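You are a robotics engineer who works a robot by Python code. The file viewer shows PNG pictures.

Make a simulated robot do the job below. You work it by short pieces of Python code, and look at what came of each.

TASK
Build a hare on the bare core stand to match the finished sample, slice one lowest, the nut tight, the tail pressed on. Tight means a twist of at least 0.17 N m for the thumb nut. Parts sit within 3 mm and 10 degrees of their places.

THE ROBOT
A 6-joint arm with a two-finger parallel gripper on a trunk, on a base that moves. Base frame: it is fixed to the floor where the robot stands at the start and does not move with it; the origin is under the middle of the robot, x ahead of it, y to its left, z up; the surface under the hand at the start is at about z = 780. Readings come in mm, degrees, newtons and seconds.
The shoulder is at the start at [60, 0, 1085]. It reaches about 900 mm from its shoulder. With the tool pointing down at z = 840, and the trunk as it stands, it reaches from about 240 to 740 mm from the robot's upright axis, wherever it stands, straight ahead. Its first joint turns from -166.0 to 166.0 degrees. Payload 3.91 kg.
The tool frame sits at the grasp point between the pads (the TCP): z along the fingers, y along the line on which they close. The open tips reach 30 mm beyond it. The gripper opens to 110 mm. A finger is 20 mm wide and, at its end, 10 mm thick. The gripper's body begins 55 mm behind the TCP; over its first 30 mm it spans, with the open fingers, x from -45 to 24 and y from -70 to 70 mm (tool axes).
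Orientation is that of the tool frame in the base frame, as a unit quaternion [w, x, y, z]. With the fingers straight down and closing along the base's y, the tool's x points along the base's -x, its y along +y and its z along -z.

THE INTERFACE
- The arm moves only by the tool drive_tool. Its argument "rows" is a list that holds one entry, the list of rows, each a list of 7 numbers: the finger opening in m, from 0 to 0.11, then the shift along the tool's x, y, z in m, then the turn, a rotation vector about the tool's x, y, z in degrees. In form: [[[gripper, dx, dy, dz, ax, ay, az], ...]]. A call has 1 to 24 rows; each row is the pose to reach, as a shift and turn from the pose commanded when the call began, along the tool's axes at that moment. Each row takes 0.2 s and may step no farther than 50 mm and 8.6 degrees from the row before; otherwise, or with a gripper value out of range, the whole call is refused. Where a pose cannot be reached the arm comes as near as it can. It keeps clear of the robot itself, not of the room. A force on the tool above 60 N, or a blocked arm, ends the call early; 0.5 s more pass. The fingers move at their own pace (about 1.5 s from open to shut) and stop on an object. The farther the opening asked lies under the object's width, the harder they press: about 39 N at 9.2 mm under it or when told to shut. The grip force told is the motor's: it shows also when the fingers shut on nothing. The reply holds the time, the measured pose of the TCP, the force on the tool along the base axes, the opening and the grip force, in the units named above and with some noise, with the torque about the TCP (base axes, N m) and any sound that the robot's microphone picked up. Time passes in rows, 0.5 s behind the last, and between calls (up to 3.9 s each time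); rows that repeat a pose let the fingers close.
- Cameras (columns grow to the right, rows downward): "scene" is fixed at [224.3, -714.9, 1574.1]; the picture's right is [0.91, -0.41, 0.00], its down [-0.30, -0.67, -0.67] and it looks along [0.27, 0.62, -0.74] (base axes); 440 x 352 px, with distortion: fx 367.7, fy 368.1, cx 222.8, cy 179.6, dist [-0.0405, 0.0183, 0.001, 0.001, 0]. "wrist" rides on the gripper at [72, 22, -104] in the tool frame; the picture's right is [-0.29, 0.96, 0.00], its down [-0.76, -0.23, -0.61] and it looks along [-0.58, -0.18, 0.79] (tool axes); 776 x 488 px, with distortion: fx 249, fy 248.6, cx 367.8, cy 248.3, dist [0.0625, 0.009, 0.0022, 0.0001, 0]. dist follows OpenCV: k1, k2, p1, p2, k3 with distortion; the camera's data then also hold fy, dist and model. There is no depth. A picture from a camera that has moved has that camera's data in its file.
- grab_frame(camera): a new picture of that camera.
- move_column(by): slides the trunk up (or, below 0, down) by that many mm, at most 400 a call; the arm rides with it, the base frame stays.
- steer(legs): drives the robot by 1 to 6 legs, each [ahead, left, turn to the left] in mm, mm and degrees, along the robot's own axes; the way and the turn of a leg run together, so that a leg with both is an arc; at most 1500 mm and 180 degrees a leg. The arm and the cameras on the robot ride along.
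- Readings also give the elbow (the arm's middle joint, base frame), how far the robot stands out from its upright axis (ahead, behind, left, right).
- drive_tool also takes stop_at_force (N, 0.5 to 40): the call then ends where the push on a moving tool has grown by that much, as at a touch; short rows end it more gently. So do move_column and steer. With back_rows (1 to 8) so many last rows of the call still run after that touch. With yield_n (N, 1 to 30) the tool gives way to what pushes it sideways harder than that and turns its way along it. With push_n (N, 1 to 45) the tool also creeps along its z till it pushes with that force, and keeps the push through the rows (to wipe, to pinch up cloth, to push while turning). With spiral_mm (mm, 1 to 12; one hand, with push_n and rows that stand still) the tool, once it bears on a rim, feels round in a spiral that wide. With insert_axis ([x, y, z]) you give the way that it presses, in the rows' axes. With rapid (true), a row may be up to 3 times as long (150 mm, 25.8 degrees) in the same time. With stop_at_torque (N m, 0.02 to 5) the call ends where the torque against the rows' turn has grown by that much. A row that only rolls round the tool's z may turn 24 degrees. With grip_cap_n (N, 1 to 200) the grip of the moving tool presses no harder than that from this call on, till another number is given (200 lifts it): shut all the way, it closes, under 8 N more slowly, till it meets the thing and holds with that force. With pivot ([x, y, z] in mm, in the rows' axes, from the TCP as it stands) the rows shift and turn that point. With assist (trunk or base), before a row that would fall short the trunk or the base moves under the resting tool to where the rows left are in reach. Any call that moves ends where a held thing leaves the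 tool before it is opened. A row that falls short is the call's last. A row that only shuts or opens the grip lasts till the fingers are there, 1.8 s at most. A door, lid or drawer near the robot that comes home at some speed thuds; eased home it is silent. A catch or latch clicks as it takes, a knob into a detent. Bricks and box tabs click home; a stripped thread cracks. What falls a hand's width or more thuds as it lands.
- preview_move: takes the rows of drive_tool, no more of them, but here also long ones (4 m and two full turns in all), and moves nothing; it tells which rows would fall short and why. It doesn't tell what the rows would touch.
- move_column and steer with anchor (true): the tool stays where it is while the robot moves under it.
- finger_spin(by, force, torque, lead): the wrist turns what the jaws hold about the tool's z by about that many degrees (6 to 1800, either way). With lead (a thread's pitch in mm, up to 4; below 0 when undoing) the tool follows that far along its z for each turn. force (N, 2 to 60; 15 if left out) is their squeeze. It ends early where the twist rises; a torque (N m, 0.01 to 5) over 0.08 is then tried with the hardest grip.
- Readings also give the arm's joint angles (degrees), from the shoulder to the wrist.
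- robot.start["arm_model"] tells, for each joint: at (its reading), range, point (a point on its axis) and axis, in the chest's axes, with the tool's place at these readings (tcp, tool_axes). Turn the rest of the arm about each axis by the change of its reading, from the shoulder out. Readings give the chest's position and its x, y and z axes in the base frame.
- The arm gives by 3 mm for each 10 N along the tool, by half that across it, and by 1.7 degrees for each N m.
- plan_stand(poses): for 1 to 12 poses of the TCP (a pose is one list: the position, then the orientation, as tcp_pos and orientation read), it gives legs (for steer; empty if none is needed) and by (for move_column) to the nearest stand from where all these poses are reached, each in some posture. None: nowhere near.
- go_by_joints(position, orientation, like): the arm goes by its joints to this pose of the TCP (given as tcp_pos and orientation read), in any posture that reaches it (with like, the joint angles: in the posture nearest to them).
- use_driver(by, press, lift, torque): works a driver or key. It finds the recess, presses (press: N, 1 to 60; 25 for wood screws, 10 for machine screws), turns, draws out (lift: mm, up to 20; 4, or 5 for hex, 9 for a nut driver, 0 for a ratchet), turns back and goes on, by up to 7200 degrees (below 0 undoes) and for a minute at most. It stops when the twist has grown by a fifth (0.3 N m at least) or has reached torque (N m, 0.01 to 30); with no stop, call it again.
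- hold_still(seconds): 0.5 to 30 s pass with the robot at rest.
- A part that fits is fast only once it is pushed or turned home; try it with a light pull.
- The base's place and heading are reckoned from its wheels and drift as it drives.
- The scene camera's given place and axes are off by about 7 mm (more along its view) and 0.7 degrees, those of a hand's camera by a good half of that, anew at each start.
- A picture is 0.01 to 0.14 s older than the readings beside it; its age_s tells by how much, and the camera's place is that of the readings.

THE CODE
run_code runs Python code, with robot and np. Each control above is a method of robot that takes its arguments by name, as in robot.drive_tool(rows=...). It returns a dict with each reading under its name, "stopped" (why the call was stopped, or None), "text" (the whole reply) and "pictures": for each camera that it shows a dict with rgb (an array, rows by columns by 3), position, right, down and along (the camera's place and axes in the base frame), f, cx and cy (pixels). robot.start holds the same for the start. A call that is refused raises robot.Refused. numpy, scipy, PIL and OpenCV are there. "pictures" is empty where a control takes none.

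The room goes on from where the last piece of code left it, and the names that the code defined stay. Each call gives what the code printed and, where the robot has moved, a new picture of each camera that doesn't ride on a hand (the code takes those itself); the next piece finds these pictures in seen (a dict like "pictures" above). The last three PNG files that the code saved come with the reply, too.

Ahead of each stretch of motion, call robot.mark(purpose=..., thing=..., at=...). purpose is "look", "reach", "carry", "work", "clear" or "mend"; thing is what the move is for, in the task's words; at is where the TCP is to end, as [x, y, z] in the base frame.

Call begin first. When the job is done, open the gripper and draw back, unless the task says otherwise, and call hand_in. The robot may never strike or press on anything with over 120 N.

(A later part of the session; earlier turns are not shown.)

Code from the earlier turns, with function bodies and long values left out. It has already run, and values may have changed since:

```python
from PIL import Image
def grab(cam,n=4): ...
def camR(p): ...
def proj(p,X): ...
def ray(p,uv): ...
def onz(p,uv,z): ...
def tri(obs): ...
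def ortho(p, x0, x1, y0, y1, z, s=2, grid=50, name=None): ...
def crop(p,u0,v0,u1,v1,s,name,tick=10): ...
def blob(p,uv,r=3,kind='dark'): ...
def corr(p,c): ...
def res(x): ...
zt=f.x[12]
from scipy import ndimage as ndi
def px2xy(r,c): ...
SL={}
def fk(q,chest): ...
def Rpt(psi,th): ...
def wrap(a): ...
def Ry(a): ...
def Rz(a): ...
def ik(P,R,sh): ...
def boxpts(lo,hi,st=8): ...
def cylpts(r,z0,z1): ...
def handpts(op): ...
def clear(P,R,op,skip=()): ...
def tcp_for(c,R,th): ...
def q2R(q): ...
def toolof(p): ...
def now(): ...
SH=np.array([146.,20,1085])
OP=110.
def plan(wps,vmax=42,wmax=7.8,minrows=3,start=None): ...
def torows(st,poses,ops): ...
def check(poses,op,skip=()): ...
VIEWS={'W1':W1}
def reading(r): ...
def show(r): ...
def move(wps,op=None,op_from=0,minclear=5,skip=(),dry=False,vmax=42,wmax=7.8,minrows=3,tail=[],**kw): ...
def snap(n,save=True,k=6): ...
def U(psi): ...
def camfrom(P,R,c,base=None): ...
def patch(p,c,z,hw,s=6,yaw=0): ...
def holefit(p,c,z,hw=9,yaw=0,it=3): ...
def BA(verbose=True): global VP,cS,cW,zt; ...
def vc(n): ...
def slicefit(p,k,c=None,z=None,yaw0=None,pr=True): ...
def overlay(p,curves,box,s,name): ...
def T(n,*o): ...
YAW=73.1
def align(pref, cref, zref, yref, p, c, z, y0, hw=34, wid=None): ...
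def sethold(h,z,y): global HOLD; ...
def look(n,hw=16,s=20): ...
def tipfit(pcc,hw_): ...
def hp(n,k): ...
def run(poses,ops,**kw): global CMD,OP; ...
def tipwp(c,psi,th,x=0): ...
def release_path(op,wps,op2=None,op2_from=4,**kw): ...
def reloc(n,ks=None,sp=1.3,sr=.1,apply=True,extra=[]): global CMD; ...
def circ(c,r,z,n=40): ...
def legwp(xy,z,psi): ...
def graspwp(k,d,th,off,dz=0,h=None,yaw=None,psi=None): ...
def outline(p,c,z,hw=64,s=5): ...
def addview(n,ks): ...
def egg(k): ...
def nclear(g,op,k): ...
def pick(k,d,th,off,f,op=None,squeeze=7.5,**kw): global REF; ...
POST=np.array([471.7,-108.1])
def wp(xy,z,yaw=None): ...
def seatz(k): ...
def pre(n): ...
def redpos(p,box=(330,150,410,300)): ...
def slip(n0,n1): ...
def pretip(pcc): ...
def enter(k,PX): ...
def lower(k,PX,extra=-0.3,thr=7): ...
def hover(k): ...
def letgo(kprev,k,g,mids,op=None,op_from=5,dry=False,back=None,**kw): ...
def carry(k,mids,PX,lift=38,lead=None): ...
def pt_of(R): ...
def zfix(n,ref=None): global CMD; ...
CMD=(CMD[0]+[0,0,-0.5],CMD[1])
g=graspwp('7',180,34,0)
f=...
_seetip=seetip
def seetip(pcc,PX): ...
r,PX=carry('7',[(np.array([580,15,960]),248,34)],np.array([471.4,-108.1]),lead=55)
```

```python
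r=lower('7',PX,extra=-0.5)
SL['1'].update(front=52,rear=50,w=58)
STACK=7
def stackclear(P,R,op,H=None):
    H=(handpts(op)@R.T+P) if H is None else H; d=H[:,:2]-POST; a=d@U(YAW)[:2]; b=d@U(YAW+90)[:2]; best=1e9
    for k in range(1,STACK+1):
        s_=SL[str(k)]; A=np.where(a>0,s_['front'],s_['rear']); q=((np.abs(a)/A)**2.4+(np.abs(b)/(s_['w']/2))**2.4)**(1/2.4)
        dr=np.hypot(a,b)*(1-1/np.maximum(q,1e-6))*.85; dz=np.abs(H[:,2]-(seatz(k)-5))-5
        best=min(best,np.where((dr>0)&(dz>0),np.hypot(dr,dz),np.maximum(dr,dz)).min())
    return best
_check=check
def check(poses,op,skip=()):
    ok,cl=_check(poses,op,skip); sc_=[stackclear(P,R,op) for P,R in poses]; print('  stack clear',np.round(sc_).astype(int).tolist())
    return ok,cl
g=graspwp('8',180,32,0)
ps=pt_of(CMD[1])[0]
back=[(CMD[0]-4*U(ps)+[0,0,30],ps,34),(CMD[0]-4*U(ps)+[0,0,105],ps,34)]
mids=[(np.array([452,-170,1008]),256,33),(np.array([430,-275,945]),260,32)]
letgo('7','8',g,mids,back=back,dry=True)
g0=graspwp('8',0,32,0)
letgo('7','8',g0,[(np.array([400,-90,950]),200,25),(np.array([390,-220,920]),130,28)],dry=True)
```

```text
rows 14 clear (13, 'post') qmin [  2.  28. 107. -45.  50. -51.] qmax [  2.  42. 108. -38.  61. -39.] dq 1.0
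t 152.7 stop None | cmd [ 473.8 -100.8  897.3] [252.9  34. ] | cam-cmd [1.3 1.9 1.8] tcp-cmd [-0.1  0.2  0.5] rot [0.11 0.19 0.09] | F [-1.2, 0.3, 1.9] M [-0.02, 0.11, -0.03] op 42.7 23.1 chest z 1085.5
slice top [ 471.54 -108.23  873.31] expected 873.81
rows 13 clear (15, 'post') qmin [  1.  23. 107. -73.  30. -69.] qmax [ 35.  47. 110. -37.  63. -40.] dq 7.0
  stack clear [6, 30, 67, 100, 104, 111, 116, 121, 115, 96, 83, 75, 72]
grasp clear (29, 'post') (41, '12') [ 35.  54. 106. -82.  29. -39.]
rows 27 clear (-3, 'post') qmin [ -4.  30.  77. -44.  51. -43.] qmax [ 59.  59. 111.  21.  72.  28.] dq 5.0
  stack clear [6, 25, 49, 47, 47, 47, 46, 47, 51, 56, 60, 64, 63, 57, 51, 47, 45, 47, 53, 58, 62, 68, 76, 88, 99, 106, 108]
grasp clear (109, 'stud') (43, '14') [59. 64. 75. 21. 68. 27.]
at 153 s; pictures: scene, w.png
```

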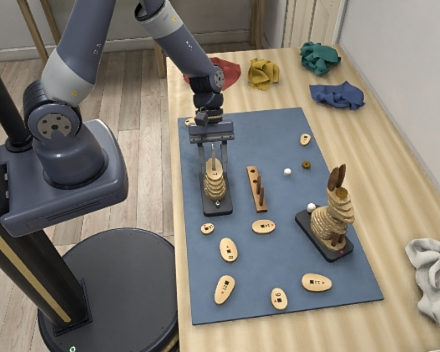

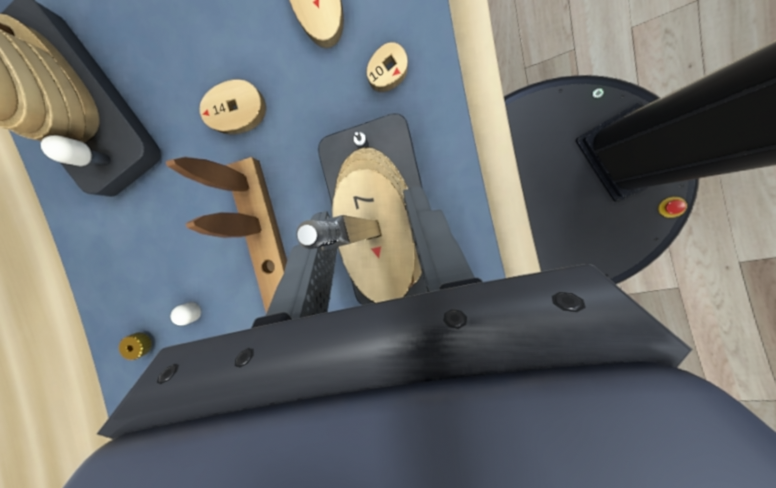

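```python
f=letgo('7','8',g,mids,back=back)
```

```text
rows 13 clear (15, 'post') qmin [  1.  23. 107. -73.  30. -69.] qmax [ 35.  47. 110. -37.  63. -40.] dq 7.0
  stack clear [6, 30, 67, 100, 104, 111, 116, 121, 115, 96, 83, 75, 72]
grasp clear (29, 'post') (41, '12') [ 35.  54. 106. -82.  29. -39.]
rows 13 clear (15, 'post') qmin [  1.  23. 107. -73.  30. -69.] qmax [ 35.  47. 110. -37.  63. -40.] dq 7.0
  stack clear [6, 30, 67, 100, 104, 111, 116, 121, 115, 96, 83, 75, 72]
t 153.4 stop None | cmd [ 473.8 -100.8  897.3] [252.9  34. ] | cam-cmd [2.  1.7 0.2] tcp-cmd [ 1.5  0.5 -0.3] rot [0.05 0.23 0.  ] | F [1.1, 0.4, 0.6] M [0.03, -0.01, -0.01] op 56.6 0.0 chest z 1085.4
   > mean force: [-0.47, 0.26, 0.59]
rows 13 clear (15, 'post') qmin [  1.  23. 107. -73.  30. -69.] qmax [ 35.  47. 110. -37.  63. -40.] dq 7.0
  stack clear [6, 30, 67, 100, 104, 111, 116, 121, 115, 96, 83, 75, 72]
t 156.3 stop None | cmd [ 425.8 -296.7  862.5] [261.1  32. ] | cam-cmd [ 1.6  1.2 -1. ] tcp-cmd [ 1.7  0.6 -1.9] rot [-0.1   0.27 -0.08] | F [0.4, -0.3, 0.7] M [0.02, 0.01, 0.0] op 53.0 0.1 chest z 1084.5
slice 8 hole [ 424.4  -303.57] side 8.90 yaw 81.15 centroid along 4.9 across -0.03 front 38.8 rear -27.3 left 20.3 right -20.3 widest at 0.3
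map diff [-0.3  0.5] yaw diff 0.0
at 156 s; pictures: scene, a.png
```

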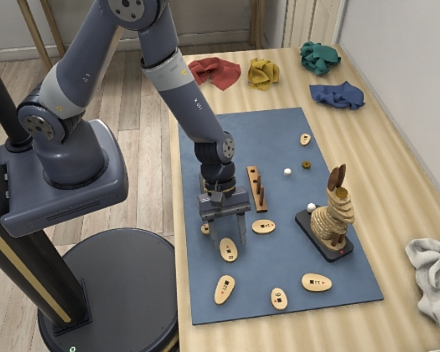

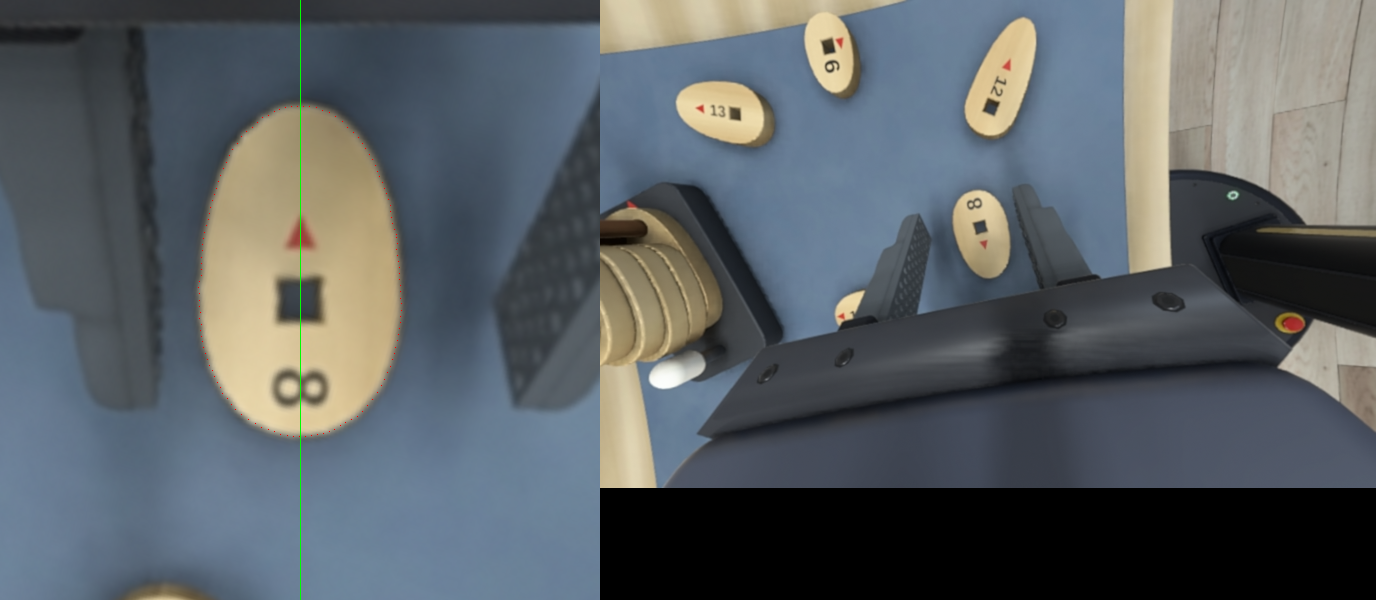

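```python
d=zfix('G8a')
ZG0=789.8
ZG=ZG0-min(0,0.8*d[2]);print(ZG)
r=pick('8',180,32,0,f)
```

```text
reloc ['8', '9', '12', '13'] [ 0.43 -0.66 -1.02  0.01  0.11 -0.1 ] res 1.2
zfix [ 0.43 -0.66 -1.02]
790.6193987792341
neighbour (41, '12')
rows 5 clear (29, 'post') qmin [ 35.  48. 106. -82.  29. -49.] qmax [ 35.  54. 107. -74.  30. -39.] dq 4.0
  stack clear [70, 64, 58, 54, 52]
t 158.7 stop None | cmd [ 425.5 -296.2  821.4] [261.1  32. ] | cam-cmd [1.  0.3 2. ] tcp-cmd [ 1.4 -0.2  0. ] rot [-0.05  0.22 -0.  ] | F [-0.6, -0.3, 0.2] M [-0.01, -0.02, 0.01] op 38.7 23.4 chest z 1084.5
held: hole [ 424.81 -302.93] [ 424.81 -303.  ] moved [0.4  0.63] yaw 81.41 (0.26) e 0.041
{'hT': array([-7.56704568, -0.30174768, 24.80721097]), 'dpsi': np.float64(179.73775479608352), 'th': np.float64(32.00000000000001)}
at 159 s; pictures: scene
```

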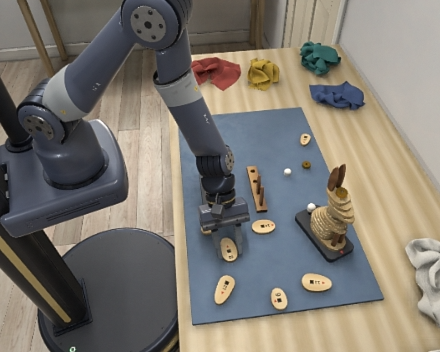

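```python
ZG=ZG0
r,PX=carry('8',[(np.array([432,-270,955]),259,32)],np.array([471.3,-108.3]),lead=75)
```

```text
held clearance (np.float64(5.5), 'post')
rows 11 clear (16, 'post') qmin [  3.  23. 106. -80.  29. -70.] qmax [ 35.  52. 109. -35.  63. -42.] dq 10.0
  stack clear [58, 70, 86, 106, 127, 125, 123, 116, 112, 108, 102]
t 161.3 stop None | cmd [ 473.  -101.8 1007. ] [252.8  32. ] | cam-cmd [2.2 1.5 2.4] tcp-cmd [1.  0.9 1.1] rot [-0.17  0.16  0.1 ] | F [0.4, 0.7, 0.6] M [-0.05, -0.02, 0.03] op 38.7 23.9 chest z 1084.4
arrow [12.42 -0.2 ] slip [-0.05 -0.02]
tip through hole [ 470.84 -108.94] dia 4.0
rows 5 clear (14, 'post') qmin [  3.  25. 106. -36.  60. -55.] qmax [  3.  27. 107. -36.  62. -53.] dq 1.0
  stack clear [101, 97, 93, 90, 89]
t 162.7 stop None | cmd [ 472.7 -102.2  993.3] [252.8  32. ] | cam-cmd [0.7 1.  0.1] tcp-cmd [ 0.2 -0.2 -0.6] rot [-0.21  0.09  0.1 ] | F [0.4, 0.4, -0.6] M [-0.01, 0.02, -0.01] op 38.7 23.2 chest z 1084.4
tip dia 4.4 tip-hole front,left [0.28 0.01] hole shift [ 0.56 -0.04] tip at [ 471.3  -107.89]
correction front,left [ 0.89 -0.02] -> [ 471.3  -107.83]
at 163 s; pictures: scene, a.png
```

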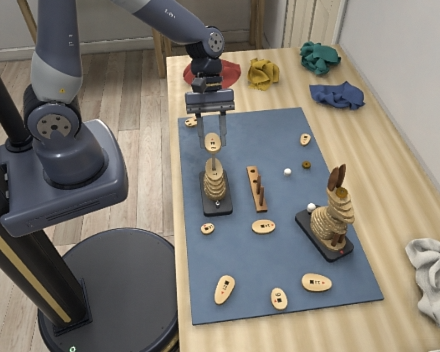

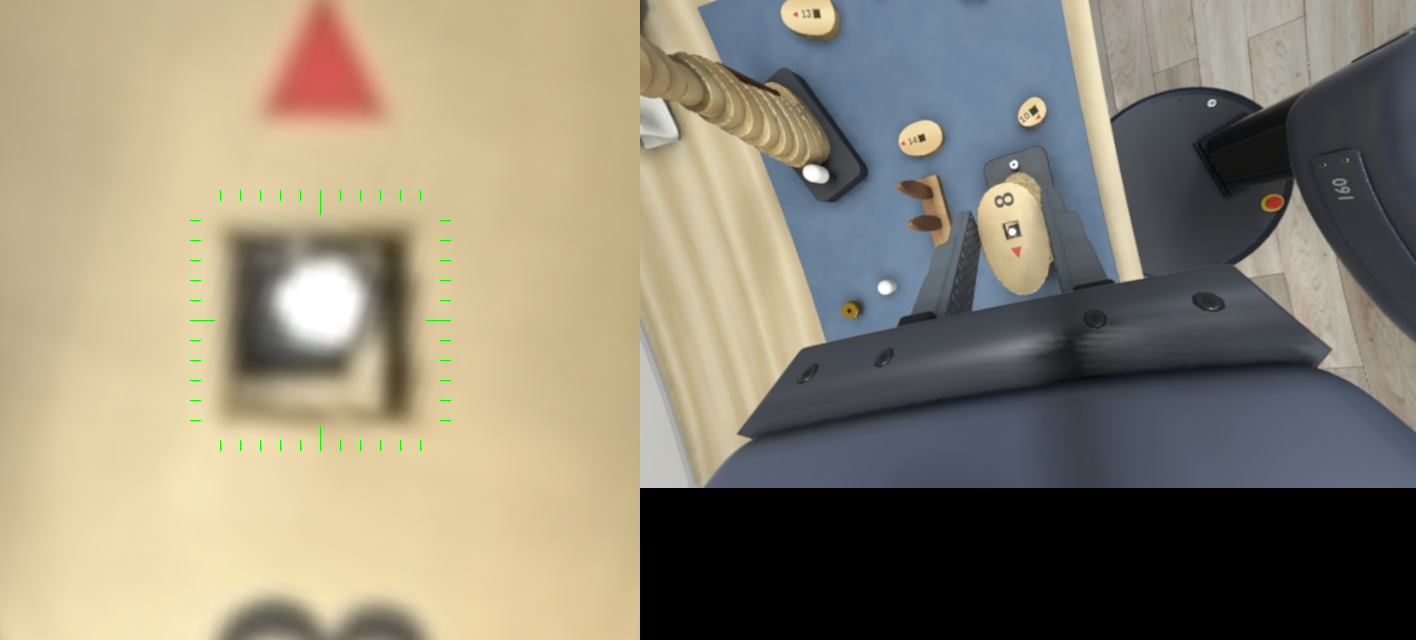

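```python
r=lower('8',PX,extra=-0.5)
assert r['stopped'] is None and r['ft_force'][2]<6
STACK=8
SL['9']['yaw']=76
g=graspwp('9',180,32,0)
ps=pt_of(CMD[1])[0]
back=[(CMD[0]-3*U(ps)+[0,0,30],ps,32),(CMD[0]-3*U(ps)+[0,0,95],ps,32)]
f=letgo('8','9',g,[(np.array([468,-180,1010]),254,32),(np.array([472,-370,935]),255,32)],back=back)
```

```text
rows 13 clear (10, 'post') qmin [  3.  27. 107. -43.  49. -53.] qmax [  3.  40. 109. -36.  60. -42.] dq 1.0
  stack clear [87, 81, 73, 65, 57, 48, 40, 32, 24, 16, 9, 5, 4]
t 166.8 stop None | cmd [ 473.  -101.3  908.3] [252.8  32. ] | cam-cmd [2.5 1.3 0.4] tcp-cmd [0.9 0.2 0.6] rot [-0.14  0.08  0.16] | F [0.2, 0.4, -0.2] M [0.02, -0.02, -0.03] op 38.7 23.0 chest z 1084.5
slice top [ 471.3  -107.83  883.21] expected 883.71
rows 15 clear (15, 'post') qmin [  2.  25.  76. -49.  37. -84.] qmax [ 46.  59. 109. -36.  61. -44.] dq 6.0
  stack clear [7, 32, 72, 93, 99, 111, 125, 138, 139, 146, 159, 171, 179, 184, 185]
grasp clear (60, 'shead') (28, '13') [ 46.  65.  75. -53.  34. -79.]
rows 15 clear (15, 'post') qmin [  2.  25.  76. -49.  37. -84.] qmax [ 46.  59. 109. -36.  61. -44.] dq 6.0
  stack clear [7, 32, 72, 93, 99, 111, 125, 138, 139, 146, 159, 171, 179, 184, 185]
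t 167.4 stop None | cmd [ 473.  -101.3  908.3] [252.8  32. ] | cam-cmd [0.6 2.3 1.6] tcp-cmd [ 1.1  0.6 -0.2] rot [-0.2   0.14  0.1 ] | F [-0.6, -0.3, -0.2] M [-0.01, 0.01, -0.04] op 51.8 0.0 chest z 1084.4
   > mean force: [-0.17, 0.48, -0.15]
rows 15 clear (15, 'post') qmin [  2.  25.  76. -49.  37. -84.] qmax [ 46.  59. 109. -36.  61. -44.] dq 6.0
  stack clear [7, 32, 72, 93, 99, 111, 125, 138, 139, 146, 159, 171, 179, 184, 185]
t 171.5 stop None | cmd [ 475.9 -454.8  862.5] [256.  32.] | cam-cmd [ 0.4 -0.7  1.1] tcp-cmd [-1.6 -1.2 -0.5] rot [ 0.25  0.14 -0.2 ] | F [0.5, 0.1, -0.6] M [0.0, -0.02, 0.0] op 46.8 0.0 chest z 1084.6
slice 9 hole [ 474.64 -460.83] side 8.88 yaw 75.82 centroid along 3.5 across -0.29 front 28.4 rear -20.3 left 16.6 right -17.3 widest at 0.6
map diff [0.5 1.2] yaw diff -0.2
at 172 s; pictures: scene, w.png, a.png
```

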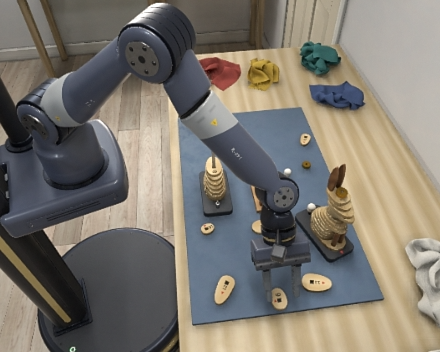

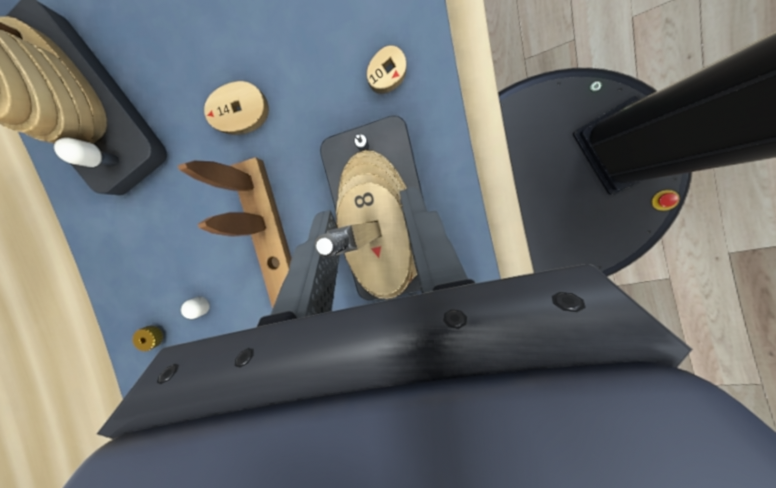

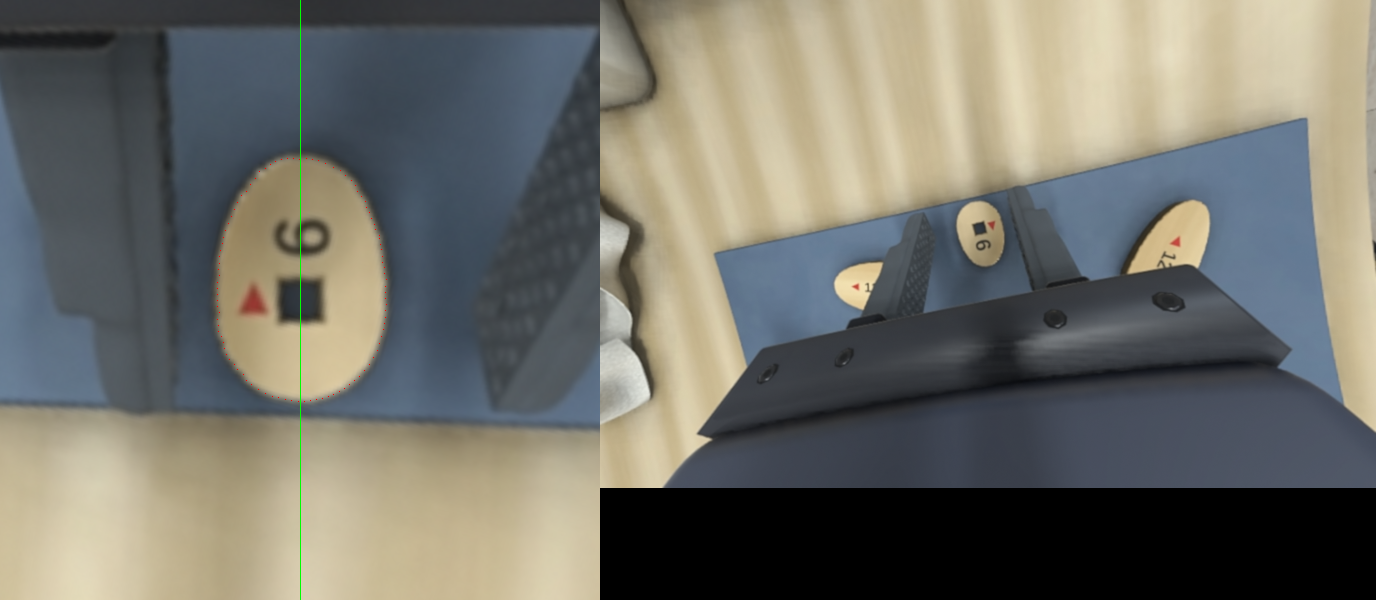

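```python
r=pick('9',180,32,0,f)
r,PX=carry('9',[(np.array([473,-340,945]),255,32)],np.array([471.3,-108.1]),lead=75)
```

```text
neighbour (27, '13')
rows 5 clear (59, 'shead') qmin [ 46.  60.  75. -53.  35. -84.] qmax [ 46.  65.  76. -49.  37. -79.] dq 2.0
  stack clear [182, 176, 169, 165, 164]
t 173.9 stop None | cmd [ 476.5 -453.6  820.5] [255.8  32. ] | cam-cmd [0.5 1.1 0.4] tcp-cmd [-0.6  1.1 -0.2] rot [ 0.2   0.16 -0.05] | F [0.4, -0.8, 1.8] M [-0.03, 0.02, 0.02] op 32.9 23.1 chest z 1084.7
held: hole [ 474.4  -461.72] [ 474.47 -461.67] moved [-0.24 -0.89] yaw 75.34 (-0.48) e 0.054
{'hT': array([-5.76589152e+00,  9.73449661e-03,  2.49664797e+01]), 'dpsi': np.float64(180.4795778118197), 'th': np.float64(32.0)}
held clearance (np.float64(5.2), 'post')
rows 14 clear (13, 'post') qmin [  3.  24.  75. -52.  35. -84.] qmax [ 46.  63. 107. -36.  62. -55.] dq 6.0
  stack clear [169, 182, 183, 168, 151, 138, 133, 135, 124, 115, 106, 101, 97, 92]
t 177.9 stop None | cmd [ 473.7 -100.1 1006.2] [253.6  32. ] | cam-cmd [2.2 1.9 1.3] tcp-cmd [ 0.3  0.  -1.2] rot [-0.03  0.08  0.09] | F [-0.4, 0.2, -0.4] M [-0.02, 0.0, 0.01] op 32.9 23.8 chest z 1085.5
arrow [-0.64  9.28] slip [-0.01 -0.1 ]
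tip through hole [ 471.37 -108.13] dia 3.9
rows 5 clear (11, 'post') qmin [  3.  26. 107. -36.  60. -55.] qmax [  3.  27. 107. -36.  62. -53.] dq 1.0
  stack clear [90, 86, 82, 79, 78]
t 179.2 stop None | cmd [ 473.7 -100.1  992.5] [253.6  32. ] | cam-cmd [1.8 0.7 0.9] tcp-cmd [-0.2  0.3 -0.1] rot [-0.03  0.12 -0.01] | F [0.7, 0.2, 0.1] M [-0.02, 0.0, -0.03] op 32.9 23.5 chest z 1085.5
tip dia 4.4 tip-hole front,left [0.05 0.59] hole shift [ 0.29 -0.29] tip at [ 471.16 -107.71]
correction front,left [0.35 0.4 ] -> [ 471.06 -107.67]
at 179 s; pictures: scene, a.png
```

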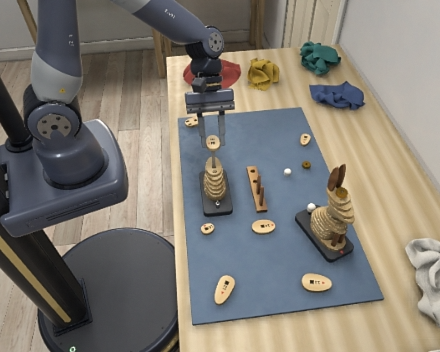

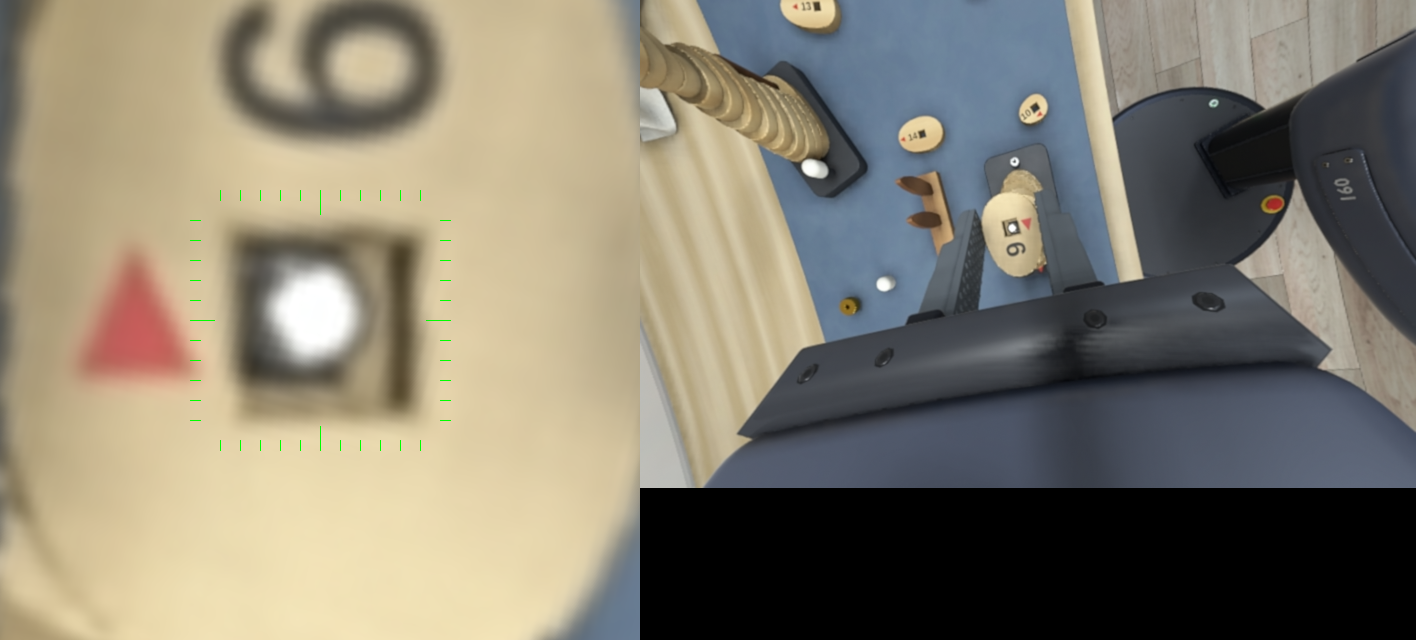

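```python
r=lower('9',PX,extra=-0.6)
STACK=9
for th in (0,10,15,20):
    g=graspwp('10',180,th,0);R=Rpt(g[1],g[2]);print(th,g[0].round(1),clear(g[0],R,42),round(stackclear(g[0],R,42)),ik(g[0],R,SH)[0].round())
for k,d in [('11',0),('12',0),('13',180),('13',0),('14',180),('14',0),('15',180)]:
  for th in (0,10,20,30):
    g=graspwp(k,d,th,0);R=Rpt(g[1],g[2]);q=ik(g[0],R,SH);print(k,d,th,round(g[1]),clear(g[0],R,SL[k]['w']+13),round(stackclear(g[0],R,55)),None if q is None else q[0].round())
```

```text
rows 11 clear (11, 'post') qmin [  2.  27. 107. -42.  50. -53.] qmax [  3.  38. 109. -37.  60. -43.] dq 1.0
  stack clear [76, 70, 61, 52, 43, 34, 25, 16, 9, 4, 3]
t 182.8 stop None | cmd [473.4 -99.7 917.2] [253.6  32. ] | cam-cmd [1.3 0.9 1.1] tcp-cmd [-0.3 -1.   0.6] rot [ 0.01  0.21 -0.01] | F [-0.9, 2.3, 2.8] M [0.11, 0.02, -0.02] op 32.9 23.6 chest z 1085.6
slice top [ 471.06 -107.67  893.01] expected 893.61
0 [ 400.6 -221.1  819.8] (35, 'stud') 27 [ 43.  49. 109.   0.  22. -44.]
10 [ 396.  -221.1  821.1] (38, 'stud') 22 [ 40.  50. 105. -12.  33. -30.]
15 [ 398.7 -221.1  821.4] (34, 'stud') 16 [ 38.  52. 102. -15.  39. -26.]
20 [ 401.5 -221.   821.4] (30, 'stud') 10 [ 36.  54.  99. -17.  45. -23.]
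11 0 0 225 (127, 'tail') 201 [  4.  84.  22.  -0.  73. -50.]
11 0 10 225 (137, 'tail') 217 [  2.  92.   6.  -7.  88. -47.]
11 0 20 225 (137, 'tail') 240 None
11 0 30 225 (139, 'tail') 241 None
12 0 0 223 (155, 'stud') 147 [  59.   56.   87.    0.   37. -102.]
12 0 10 223 (150, 'stud') 142 [ 55.  56.  88. -17.  36. -84.]
12 0 20 223 (136, 'stud') 131 [ 50.  57.  89. -33.  38. -66.]
12 0 30 223 (115, 'ear2') 116 [ 45.  59.  88. -46.  44. -51.]
13 180 0 148 (10, 'shead') 203 [ 49.  76.  41.  -0.  63. -17.]
13 180 10 148 (7, 'shead') 219 [ 48.  82.  28.  -3.  80. -15.]
13 180 20 148 (7, 'shead') 233 None
13 180 30 148 (7, 'shead') 234 None
13 0 0 -32 (10, 'shead') 220 [ 49.  76.  41.   0.  63. 163.]
13 0 10 -32 (12, 'shead') 216 [ 50.  71.  51.   4.  48. 160.]
13 0 20 -32 (20, 'shead') 203 [ 51.  68.  62.  12.  32. 152.]
13 0 30 -32 (31, 'shead') 187 [ 52.  66.  71.  34.  18. 129.]
14 180 0 161 (4, 'ear2') 70 [ 37.  58.  82.  -0.  40. -19.]
14 180 10 161 (3, 'ear2') 75 [ 36.  61.  75.  -4.  53. -15.]
14 180 20 161 (-2, 'sears') 81 [ 35.  66.  65.  -6.  68. -13.]
14 180 30 161 (-18, 'sears') 82 [ 34.  73.  54.  -8.  83. -12.]
14 0 0 -19 (4, 'ear2') 70 [ 37.  58.  82.   0.  40. 161.]
14 0 10 -19 (4, 'ear2') 66 [ 38.  56.  88.   8.  26. 154.]
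14 0 20 -19 (8, 'ear2') 54 [ 40.  54.  96.  34.  13. 126.]
14 0 30 -19 (13, 'ear2') 40 [ 42.  55. 102. 112.  13.  47.]
15 180 0 183 (190, 'legN') 159 [-24.  53.  96.   0.  31.  21.]
15 180 10 183 (192, 'legN') 160 [-23.  56.  90.   5.  44.  16.]
15 180 20 183 (197, 'legN') 163 [-21.  60.  81.   7.  58.  13.]
15 180 30 183 (202, 'legF') 168 [-20.  65.  72.   9.  72.  12.]
at 183 s; pictures: scene, w.png
```

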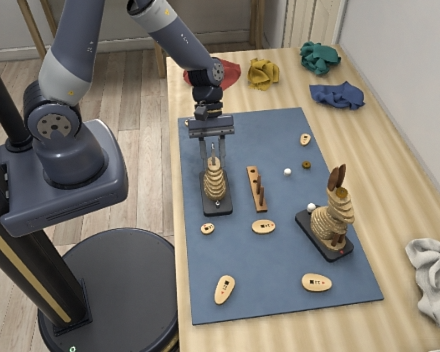

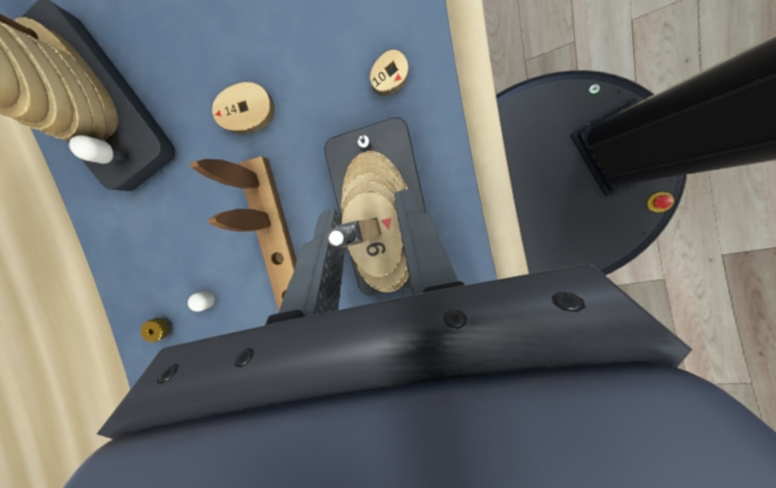

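```python
g=graspwp('10',180,0,0)
ps=pt_of(CMD[1])[0]
back=[(CMD[0]-3*U(ps)+[0,0,30],ps,32),(CMD[0]+[-3,-3,85],ps-4,30)]
mids=[(np.array([435,-170,1005]),222,16),(np.array([403,-217,925]),188,3)]
f=letgo('9','10',g,mids,back=back)
```

```text
rows 15 clear (16, 'post') qmin [  2.  23. 104. -41.  28. -57.] qmax [ 43.  42. 110.   0.  62. -44.] dq 7.0
  stack clear [6, 33, 73, 79, 81, 85, 89, 90, 85, 76, 68, 57, 45, 40, 39]
grasp clear (35, 'stud') (96, '14') [ 43.  49. 109.   0.  22. -44.]
rows 15 clear (16, 'post') qmin [  2.  23. 104. -41.  28. -57.] qmax [ 43.  42. 110.   0.  62. -44.] dq 7.0
  stack clear [6, 33, 73, 79, 81, 85, 89, 90, 85, 76, 68, 57, 45, 40, 39]
t 183.5 stop None | cmd [473.4 -99.7 917.2] [253.6  32. ] | cam-cmd [ 1.2 -0.2  1.3] tcp-cmd [ 0.5 -0.3  0.3] rot [0.02 0.22 0.03] | F [0.8, 0.2, -0.2] M [0.02, -0.04, -0.01] op 45.7 0.0 chest z 1085.5
   > mean force: [-0.06, 0.3, 0.39]
rows 15 clear (16, 'post') qmin [  2.  23. 104. -41.  28. -57.] qmax [ 43.  42. 110.   0.  62. -44.] dq 7.0
  stack clear [6, 33, 73, 79, 81, 85, 89, 90, 85, 76, 68, 57, 45, 40, 39]
t 187.1 stop None | cmd [ 400.6 -221.1  861.8] [181.  -0.] | cam-cmd [ 1.3  2.5 -0.8] tcp-cmd [-1.  -0.1 -0.6] rot [-0.1   0.19  0.08] | F [-0.9, -0.6, 0.4] M [-0.01, 0.02, 0.0] op 40.9 0.1 chest z 1084.8
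slice 10 hole [ 401.78 -220.28] side 8.21 yaw -0.00 centroid along 2.8 across 0.08 front 20.3 rear -13.9 left 13.7 right -14.1 widest at 0.3
map diff [1.2 0.8] yaw diff -1.0
at 187 s; pictures: scene, a.png
```

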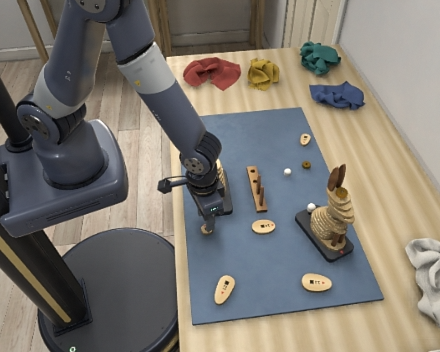

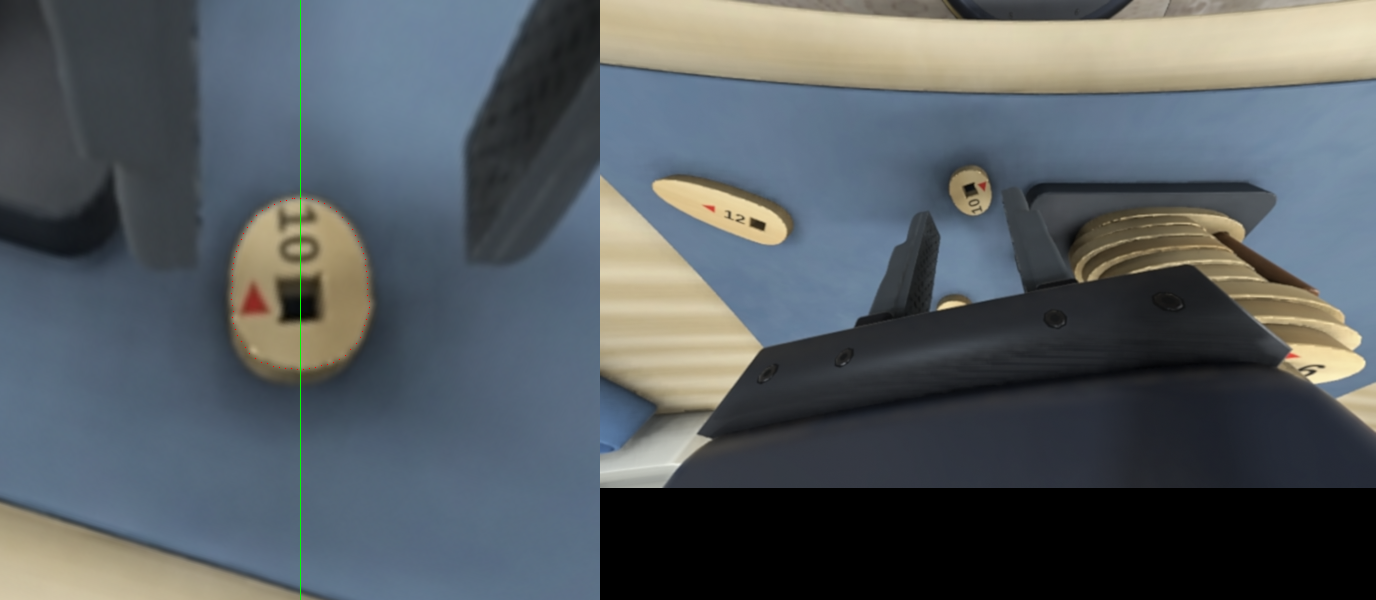

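```python
im,X=patch(vc('W1'),(410,-195),804.5,35,6); dark=(im[...,2]-im[...,0]<22)&(im[...,0]<125)
m=dark&(X[...,0]>388)&(X[...,0]<414)&(X[...,1]>-200); print('plate reaches y',X[m][:,1].min())
f['yaw']=0.7
_seetip2=seetip
def seetip(pcc,PX): return _seetip2(pcc,PX) if HOLD['th']>25 else None
r=pick('10',180,0,0,f,op=36.5)
Image.fromarray(VIEWS['G10b']['rgb']).save('w.png')
```

```text
plate reaches y -179.25
neighbour (96, '14')
rows 5 clear (34, 'stud') qmin [ 43.  42. 109.  -0.  22. -44.] qmax [ 43.  49. 110.   0.  27. -44.] dq 2.0
  stack clear [40, 36, 29, 27, 26]
t 188.9 stop None | cmd [ 401.8 -220.3  819.8] [180.7   0. ] | cam-cmd [1.6 1.7 1.1] tcp-cmd [ 1.4 -1.2 -1. ] rot [ 0.07  0.25 -0.22] | F [-0.2, 0.2, 0.0] M [-0.03, 0.03, -0.04] op 26.7 23.6 chest z 1084.8
held: hole [ 400.56 -220.91] [ 400.71 -220.48] moved [-1.22 -0.63] yaw 0.83 (0.13) e 0.108
{'hT': array([ 1.2261002 , -0.61836801, 23.487597  ]), 'dpsi': np.float64(179.86659388532937), 'th': np.float64(0.0)}
at 189 s; pictures: scene, w.png
```

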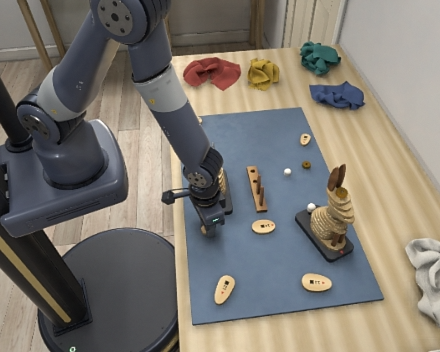

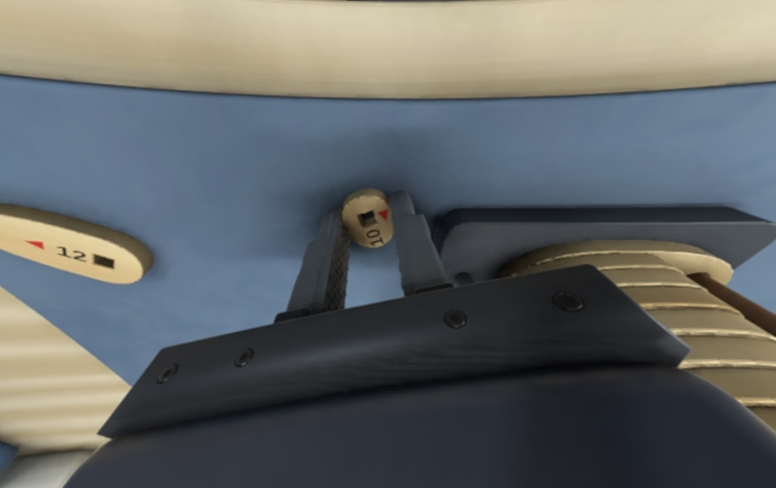

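```python
sethold(np.array([400.65,-220.55]),zt,0.83)
r,PX=carry('10',[(np.array([405,-212,955]),190,0)],np.array([471.3,-108.0]),lift=60,lead=60)
```

```text
{'hT': array([ 1.135326  , -0.25723204, 23.487597  ]), 'dpsi': np.float64(179.86999999999995), 'th': np.float64(0.0)}
held clearance (np.float64(5.2), 'post')
rows 15 clear (10, 'post') qmin [ 21.  18. 106.  -0.  23. -97.] qmax [ 43.  47. 110.   0.  55. -44.] dq 7.0
  stack clear [29, 41, 51, 65, 75, 83, 90, 95, 99, 101, 100, 96, 91, 87, 82]
t 192.2 stop None | cmd [ 471.4 -106.8 1005.5] [253.   0.] | cam-cmd [ 1.9 -0.7 -0.3] tcp-cmd [ 1.1 -1.6 -0.4] rot [-0.14  0.28 -0.08] | F [-1.0, 0.8, 1.2] M [0.03, 0.01, 0.0] op 26.7 24.1 chest z 1084.8
arrow [-0.42  9.37] slip [-0.09  0.1 ]
rows 5 clear (8, 'post') qmin [ 21.  21. 107.  -0.  51. -94.] qmax [ 21.  22. 107.   0.  53. -94.] dq 1.0
  stack clear [80, 77, 72, 69, 68]
t 193.5 stop None | cmd [ 471.4 -106.8  991.8] [253.   0.] | cam-cmd [0.7 0.9 1.3] tcp-cmd [1.1 0.3 0.3] rot [ 0.07  0.28 -0.07] | F [-0.2, 2.5, 0.1] M [0.05, 0.02, -0.01] op 26.7 23.3 chest z 1084.5
tip dia 1.8 tip-hole front,left [-2.74  1.63] hole shift [ 0.35 -0.21] tip at [ 469.24 -109.87]
correction front,left [-2.29  1.32] -> [ 469.37 -109.81]
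at 193 s; pictures: scene, a.png
```

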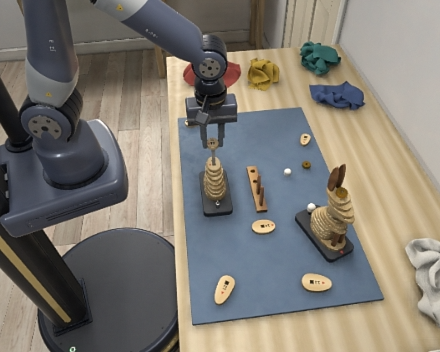

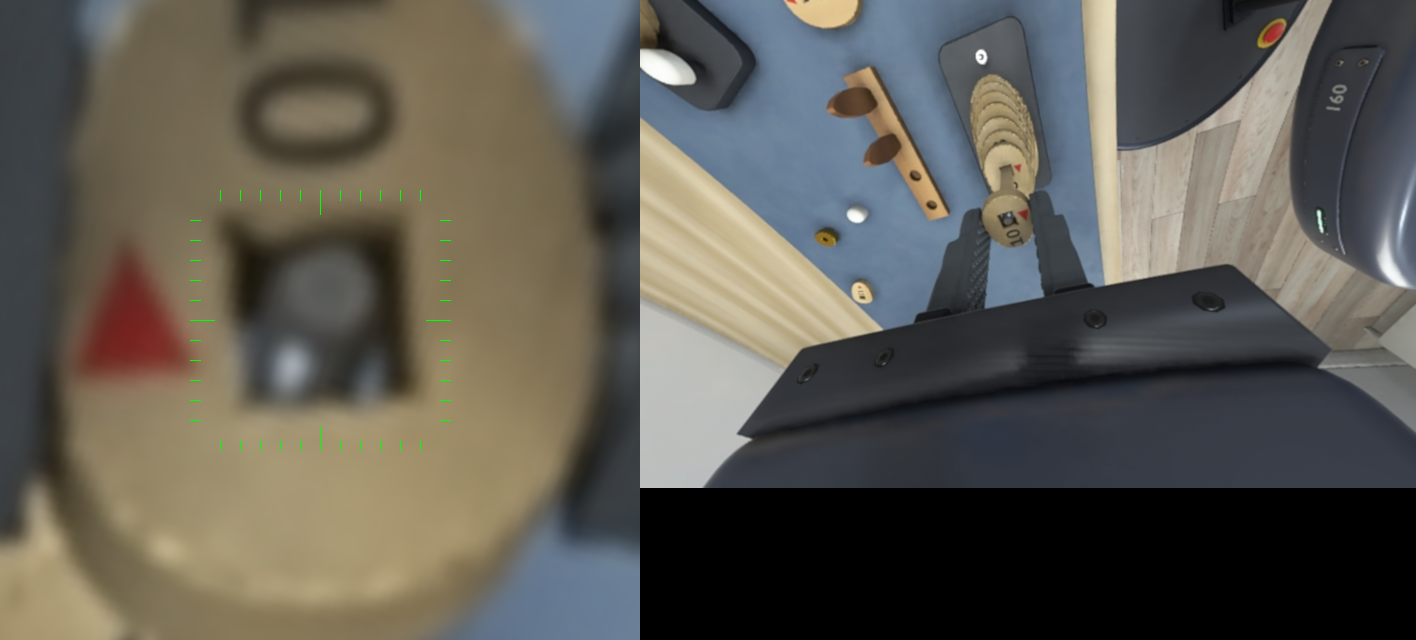

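```python
hw_=CMD[0]+CMD[1]@HOLD['hT']
PX=hw_[:2]+1.6*U(YAW)[:2]-0.3*U(YAW+90)[:2];print(PX)
zfix('P10b');zfix('P10a')
r=lower('10',PX,extra=-0.5)
zfix('P10c')
```

```text
[ 472.05216758 -106.55630892]
reloc [] [0. 0. 0. 0. 0. 0.] res None
zfix [0. 0. 0.]
reloc [] [0. 0. 0. 0. 0. 0.] res None
zfix [0. 0. 0.]
rows 10 clear (8, 'post') qmin [ 21.  22. 108.  -0.  39. -94.] qmax [ 21.  31. 110.   0.  50. -94.] dq 2.0
  stack clear [66, 60, 51, 42, 34, 25, 16, 9, 4, 3]
t 196.6 stop None | cmd [ 472.1 -105.4  926.5] [253.   0.] | cam-cmd [0.8 1.4 1.1] tcp-cmd [ 0.6  0.7 -0.1] rot [ 0.02  0.23 -0.16] | F [-1.4, 0.4, 0.2] M [0.02, 0.05, 0.0] op 26.7 23.3 chest z 1084.6
slice top [ 472.05 -106.56  903.01] expected 903.51
reloc ['11'] [-0.11 -1.91 -1.22 -0.02  0.03 -0.04] res 0.3
zfix [-0.11 -1.91 -1.22]
at 197 s; pictures: scene, w.png
```

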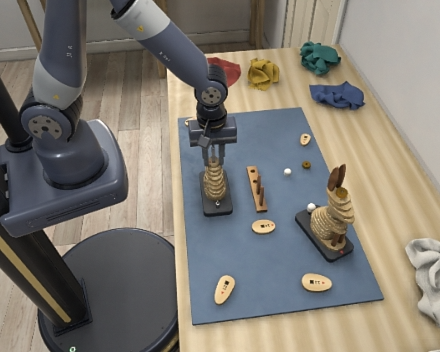

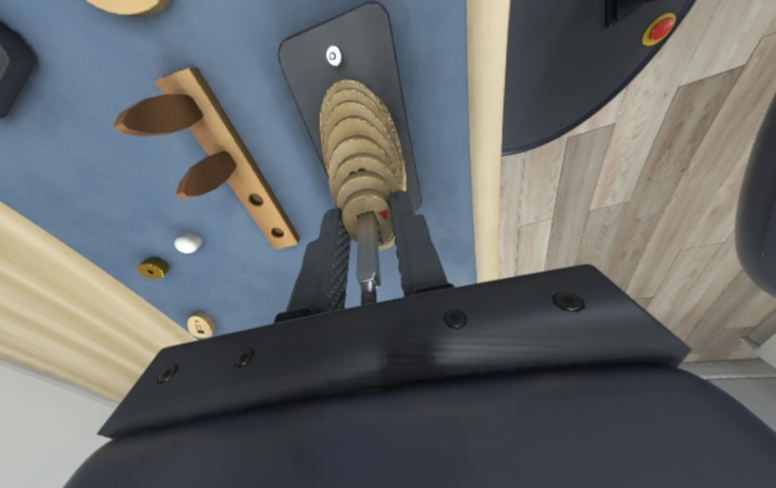

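```python
q=(CMD[0]+[0,0,-1.2],CMD[1]); r=run([q,q,q],[OP]*3)
```

```text
t 197.2 stop None | cmd [ 472.1 -105.4  925.3] [253.   0.] | cam-cmd [0.9 1.2 2.3] tcp-cmd [0.6 0.6 1. ] rot [-0.03  0.27 -0.15] | F [-1.9, -0.1, 3.9] M [-0.03, 0.04, -0.01] op 26.7 23.1 chest z 1084.6
   > mean force: [-1.6, 0.87, 3.9]
at 197 s; pictures: scene
```

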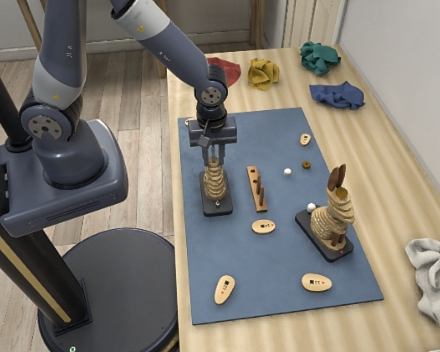

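```python
STACK=10
g=graspwp('11',0,0,-2)
ps=pt_of(CMD[1])[0]
back=[(CMD[0]+[0,0,30],ps,0),(CMD[0]+[4,0,88],ps,0)]
f=letgo('10','11',g,[(np.array([560,-90,1012]),246,0),(np.array([760,-42,915]),229,0)],back=back)
```

```text
rows 15 clear (15, 'post') qmin [  5.  21.  24.  -0.  40. -94.] qmax [ 21.  80. 110.   0.  76. -50.] dq 10.0
  stack clear [7, 30, 68, 80, 81, 92, 107, 126, 147, 169, 191, 202, 207, 211, 212]
grasp clear (126, 'tail') (305, '15') [  5.  84.  23.   0.  73. -50.]
rows 15 clear (15, 'post') qmin [  5.  21.  24.  -0.  40. -94.] qmax [ 21.  80. 110.   0.  76. -50.] dq 10.0
  stack clear [7, 30, 68, 80, 81, 92, 107, 126, 147, 169, 191, 202, 207, 211, 212]
t 198.7 stop None | cmd [ 472.1 -105.4  925.3] [253.   0.] | cam-cmd [2.7 1.6 2.5] tcp-cmd [0.5 0.6 1. ] rot [-0.01  0.2  -0.16] | F [-0.6, -0.5, -0.4] M [0.0, 0.02, -0.04] op 40.0 0.1 chest z 1084.5
   > mean force: [-0.73, -0.25, 0.43]
rows 15 clear (14, 'post') qmin [  5.  21.  24.  -0.  40. -94.] qmax [ 21.  80. 110.   0.  76. -50.] dq 10.0
  stack clear [6, 29, 68, 80, 81, 92, 108, 126, 148, 170, 191, 202, 207, 211, 212]
t 202.2 stop None | cmd [815.1 -33.6 861.8] [225.4   0. ] | cam-cmd [2.  0.3 1.2] tcp-cmd [ 1.8 -1.  -1.3] rot [-0.07 -0.06 -0.19] | F [-0.4, -0.1, -0.2] M [-0.02, 0.0, -0.01] op 40.0 0.1 chest z 1086.1
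slice 11 hole [816.43 -30.14] side 8.63 yaw -134.92 centroid along 9.2 across 0.36 front 36.2 rear -15.1 left 15.3 right -14.9 widest at 3.8
map diff [-0.   2.1] yaw diff -0.3
at 202 s; pictures: scene, a.png
```

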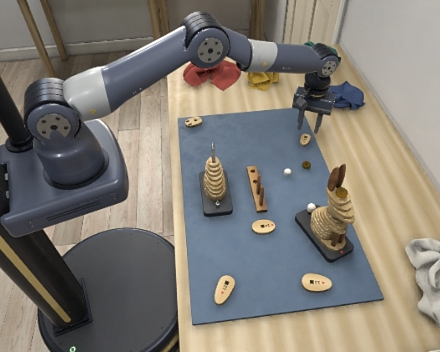

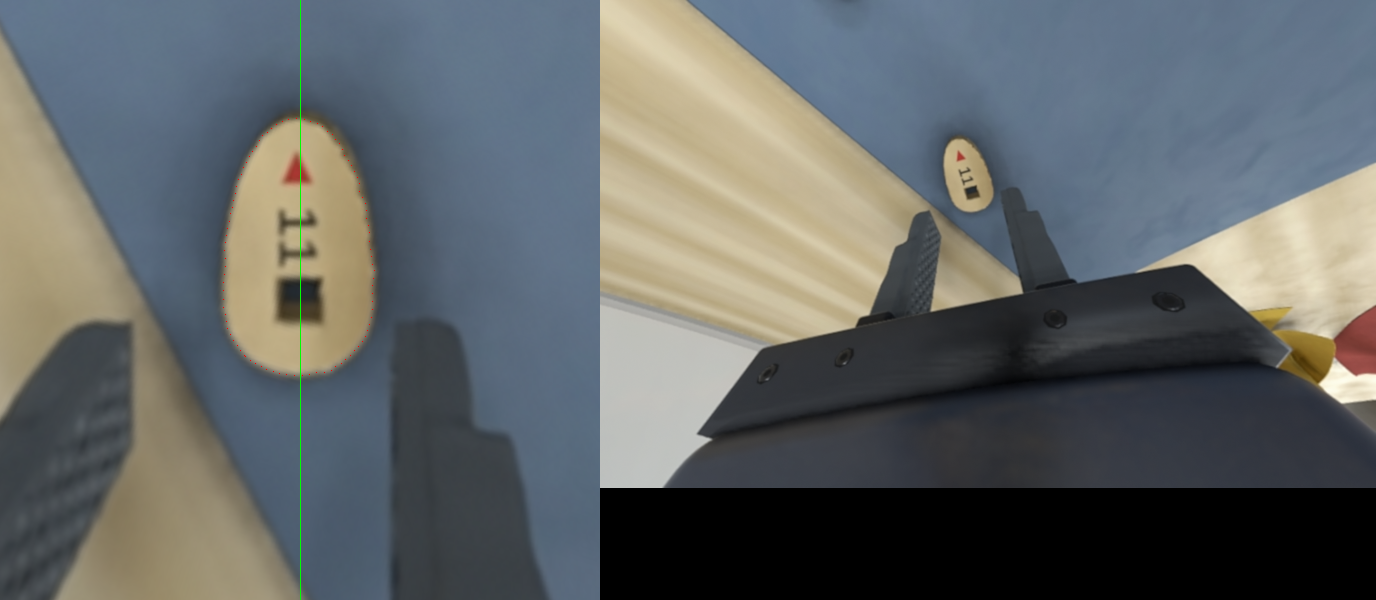

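```python
def marks(pc,c,z,yaw):
    h=holefit(pc,c,z,hw=6.5)
    h=holefit(pc,c,z)[0] if h is None else h[0]
    im,X=patch(pc,h,z,36,6,yaw);a=(im[...,0]-im[...,1])/(im[...,0]+im[...,1]+1);f_=(X[...,:2]-h)@U(yaw)[:2];l=(X[...,:2]-h)@U(yaw+90)[:2]
    a=a*((np.abs(l)<5)&(f_>8)&(f_<32));i=np.unravel_index(ndi.gaussian_filter(a,5).argmax(),a.shape);w_=np.clip(a-.6*a[i],0,None)*(np.hypot(f_-f_[i],l-l[i])<6)
    q=np.array([(w_*f_).sum(),(w_*l).sum()])/w_.sum(); return h,np.linalg.norm(q),yaw+np.degrees(np.arctan2(q[1],q[0]))
for n in ['W3','G6a','G7a','G11a']: print(n,marks(vc(n),SL['11']['h'],zt,-134.6))
f['yaw']=-134.3;ZG=ZG0+0.6
r=pick('11',0,0,-2,f);ZG=ZG0
print(marks(vc('G11b'),f['h'],zt,-134.6))
Image.fromarray(VIEWS['G11b']['rgb']).save('w.png')
```

```text
W3 (array([816.44638527, -32.13484641]), np.float64(25.586803166051162), np.float64(-132.9186962790539))
G6a (array([816.60902152, -30.68692594]), np.float64(25.24257643822017), np.float64(-133.29734209436828))
G7a (array([816.69049983, -32.06137149]), np.float64(25.352887831560274), np.float64(-132.24516577993788))
G11a (array([816.41136268, -30.17149195]), np.float64(25.354733664552104), np.float64(-133.56405786300735))
neighbour (302, '15')
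rows 5 clear (127, 'tail') qmin [  4.  80.  23.  -0.  73. -50.] qmax [  5.  84.  24.   0.  75. -50.] dq 1.0
  stack clear [211, 207, 203, 201, 200]
t 205.3 stop None | cmd [815.  -31.6 820.4] [225.7   0. ] | cam-cmd [ 2.4 -0.2  1.2] tcp-cmd [ 0.9 -0.9 -0.4] rot [-0.16  0.19  0.06] | F [0.4, 1.2, -0.7] M [-0.02, 0.0, -0.01] op 28.8 23.5 chest z 1086.1
held: hole [816.35 -30.2 ] [816.47 -30.18] moved [-0.08 -0.05] yaw -134.08 (0.22) e 0.052
{'hT': array([-1.90435967e+00,  2.27862148e-02,  2.40875970e+01]), 'dpsi': np.float64(359.78158833151826), 'th': np.float64(0.0)}
(array([816.33341154, -30.21777358]), np.float64(25.325486600569644), np.float64(-133.19802379147995))
at 205 s; pictures: scene, w.png
```

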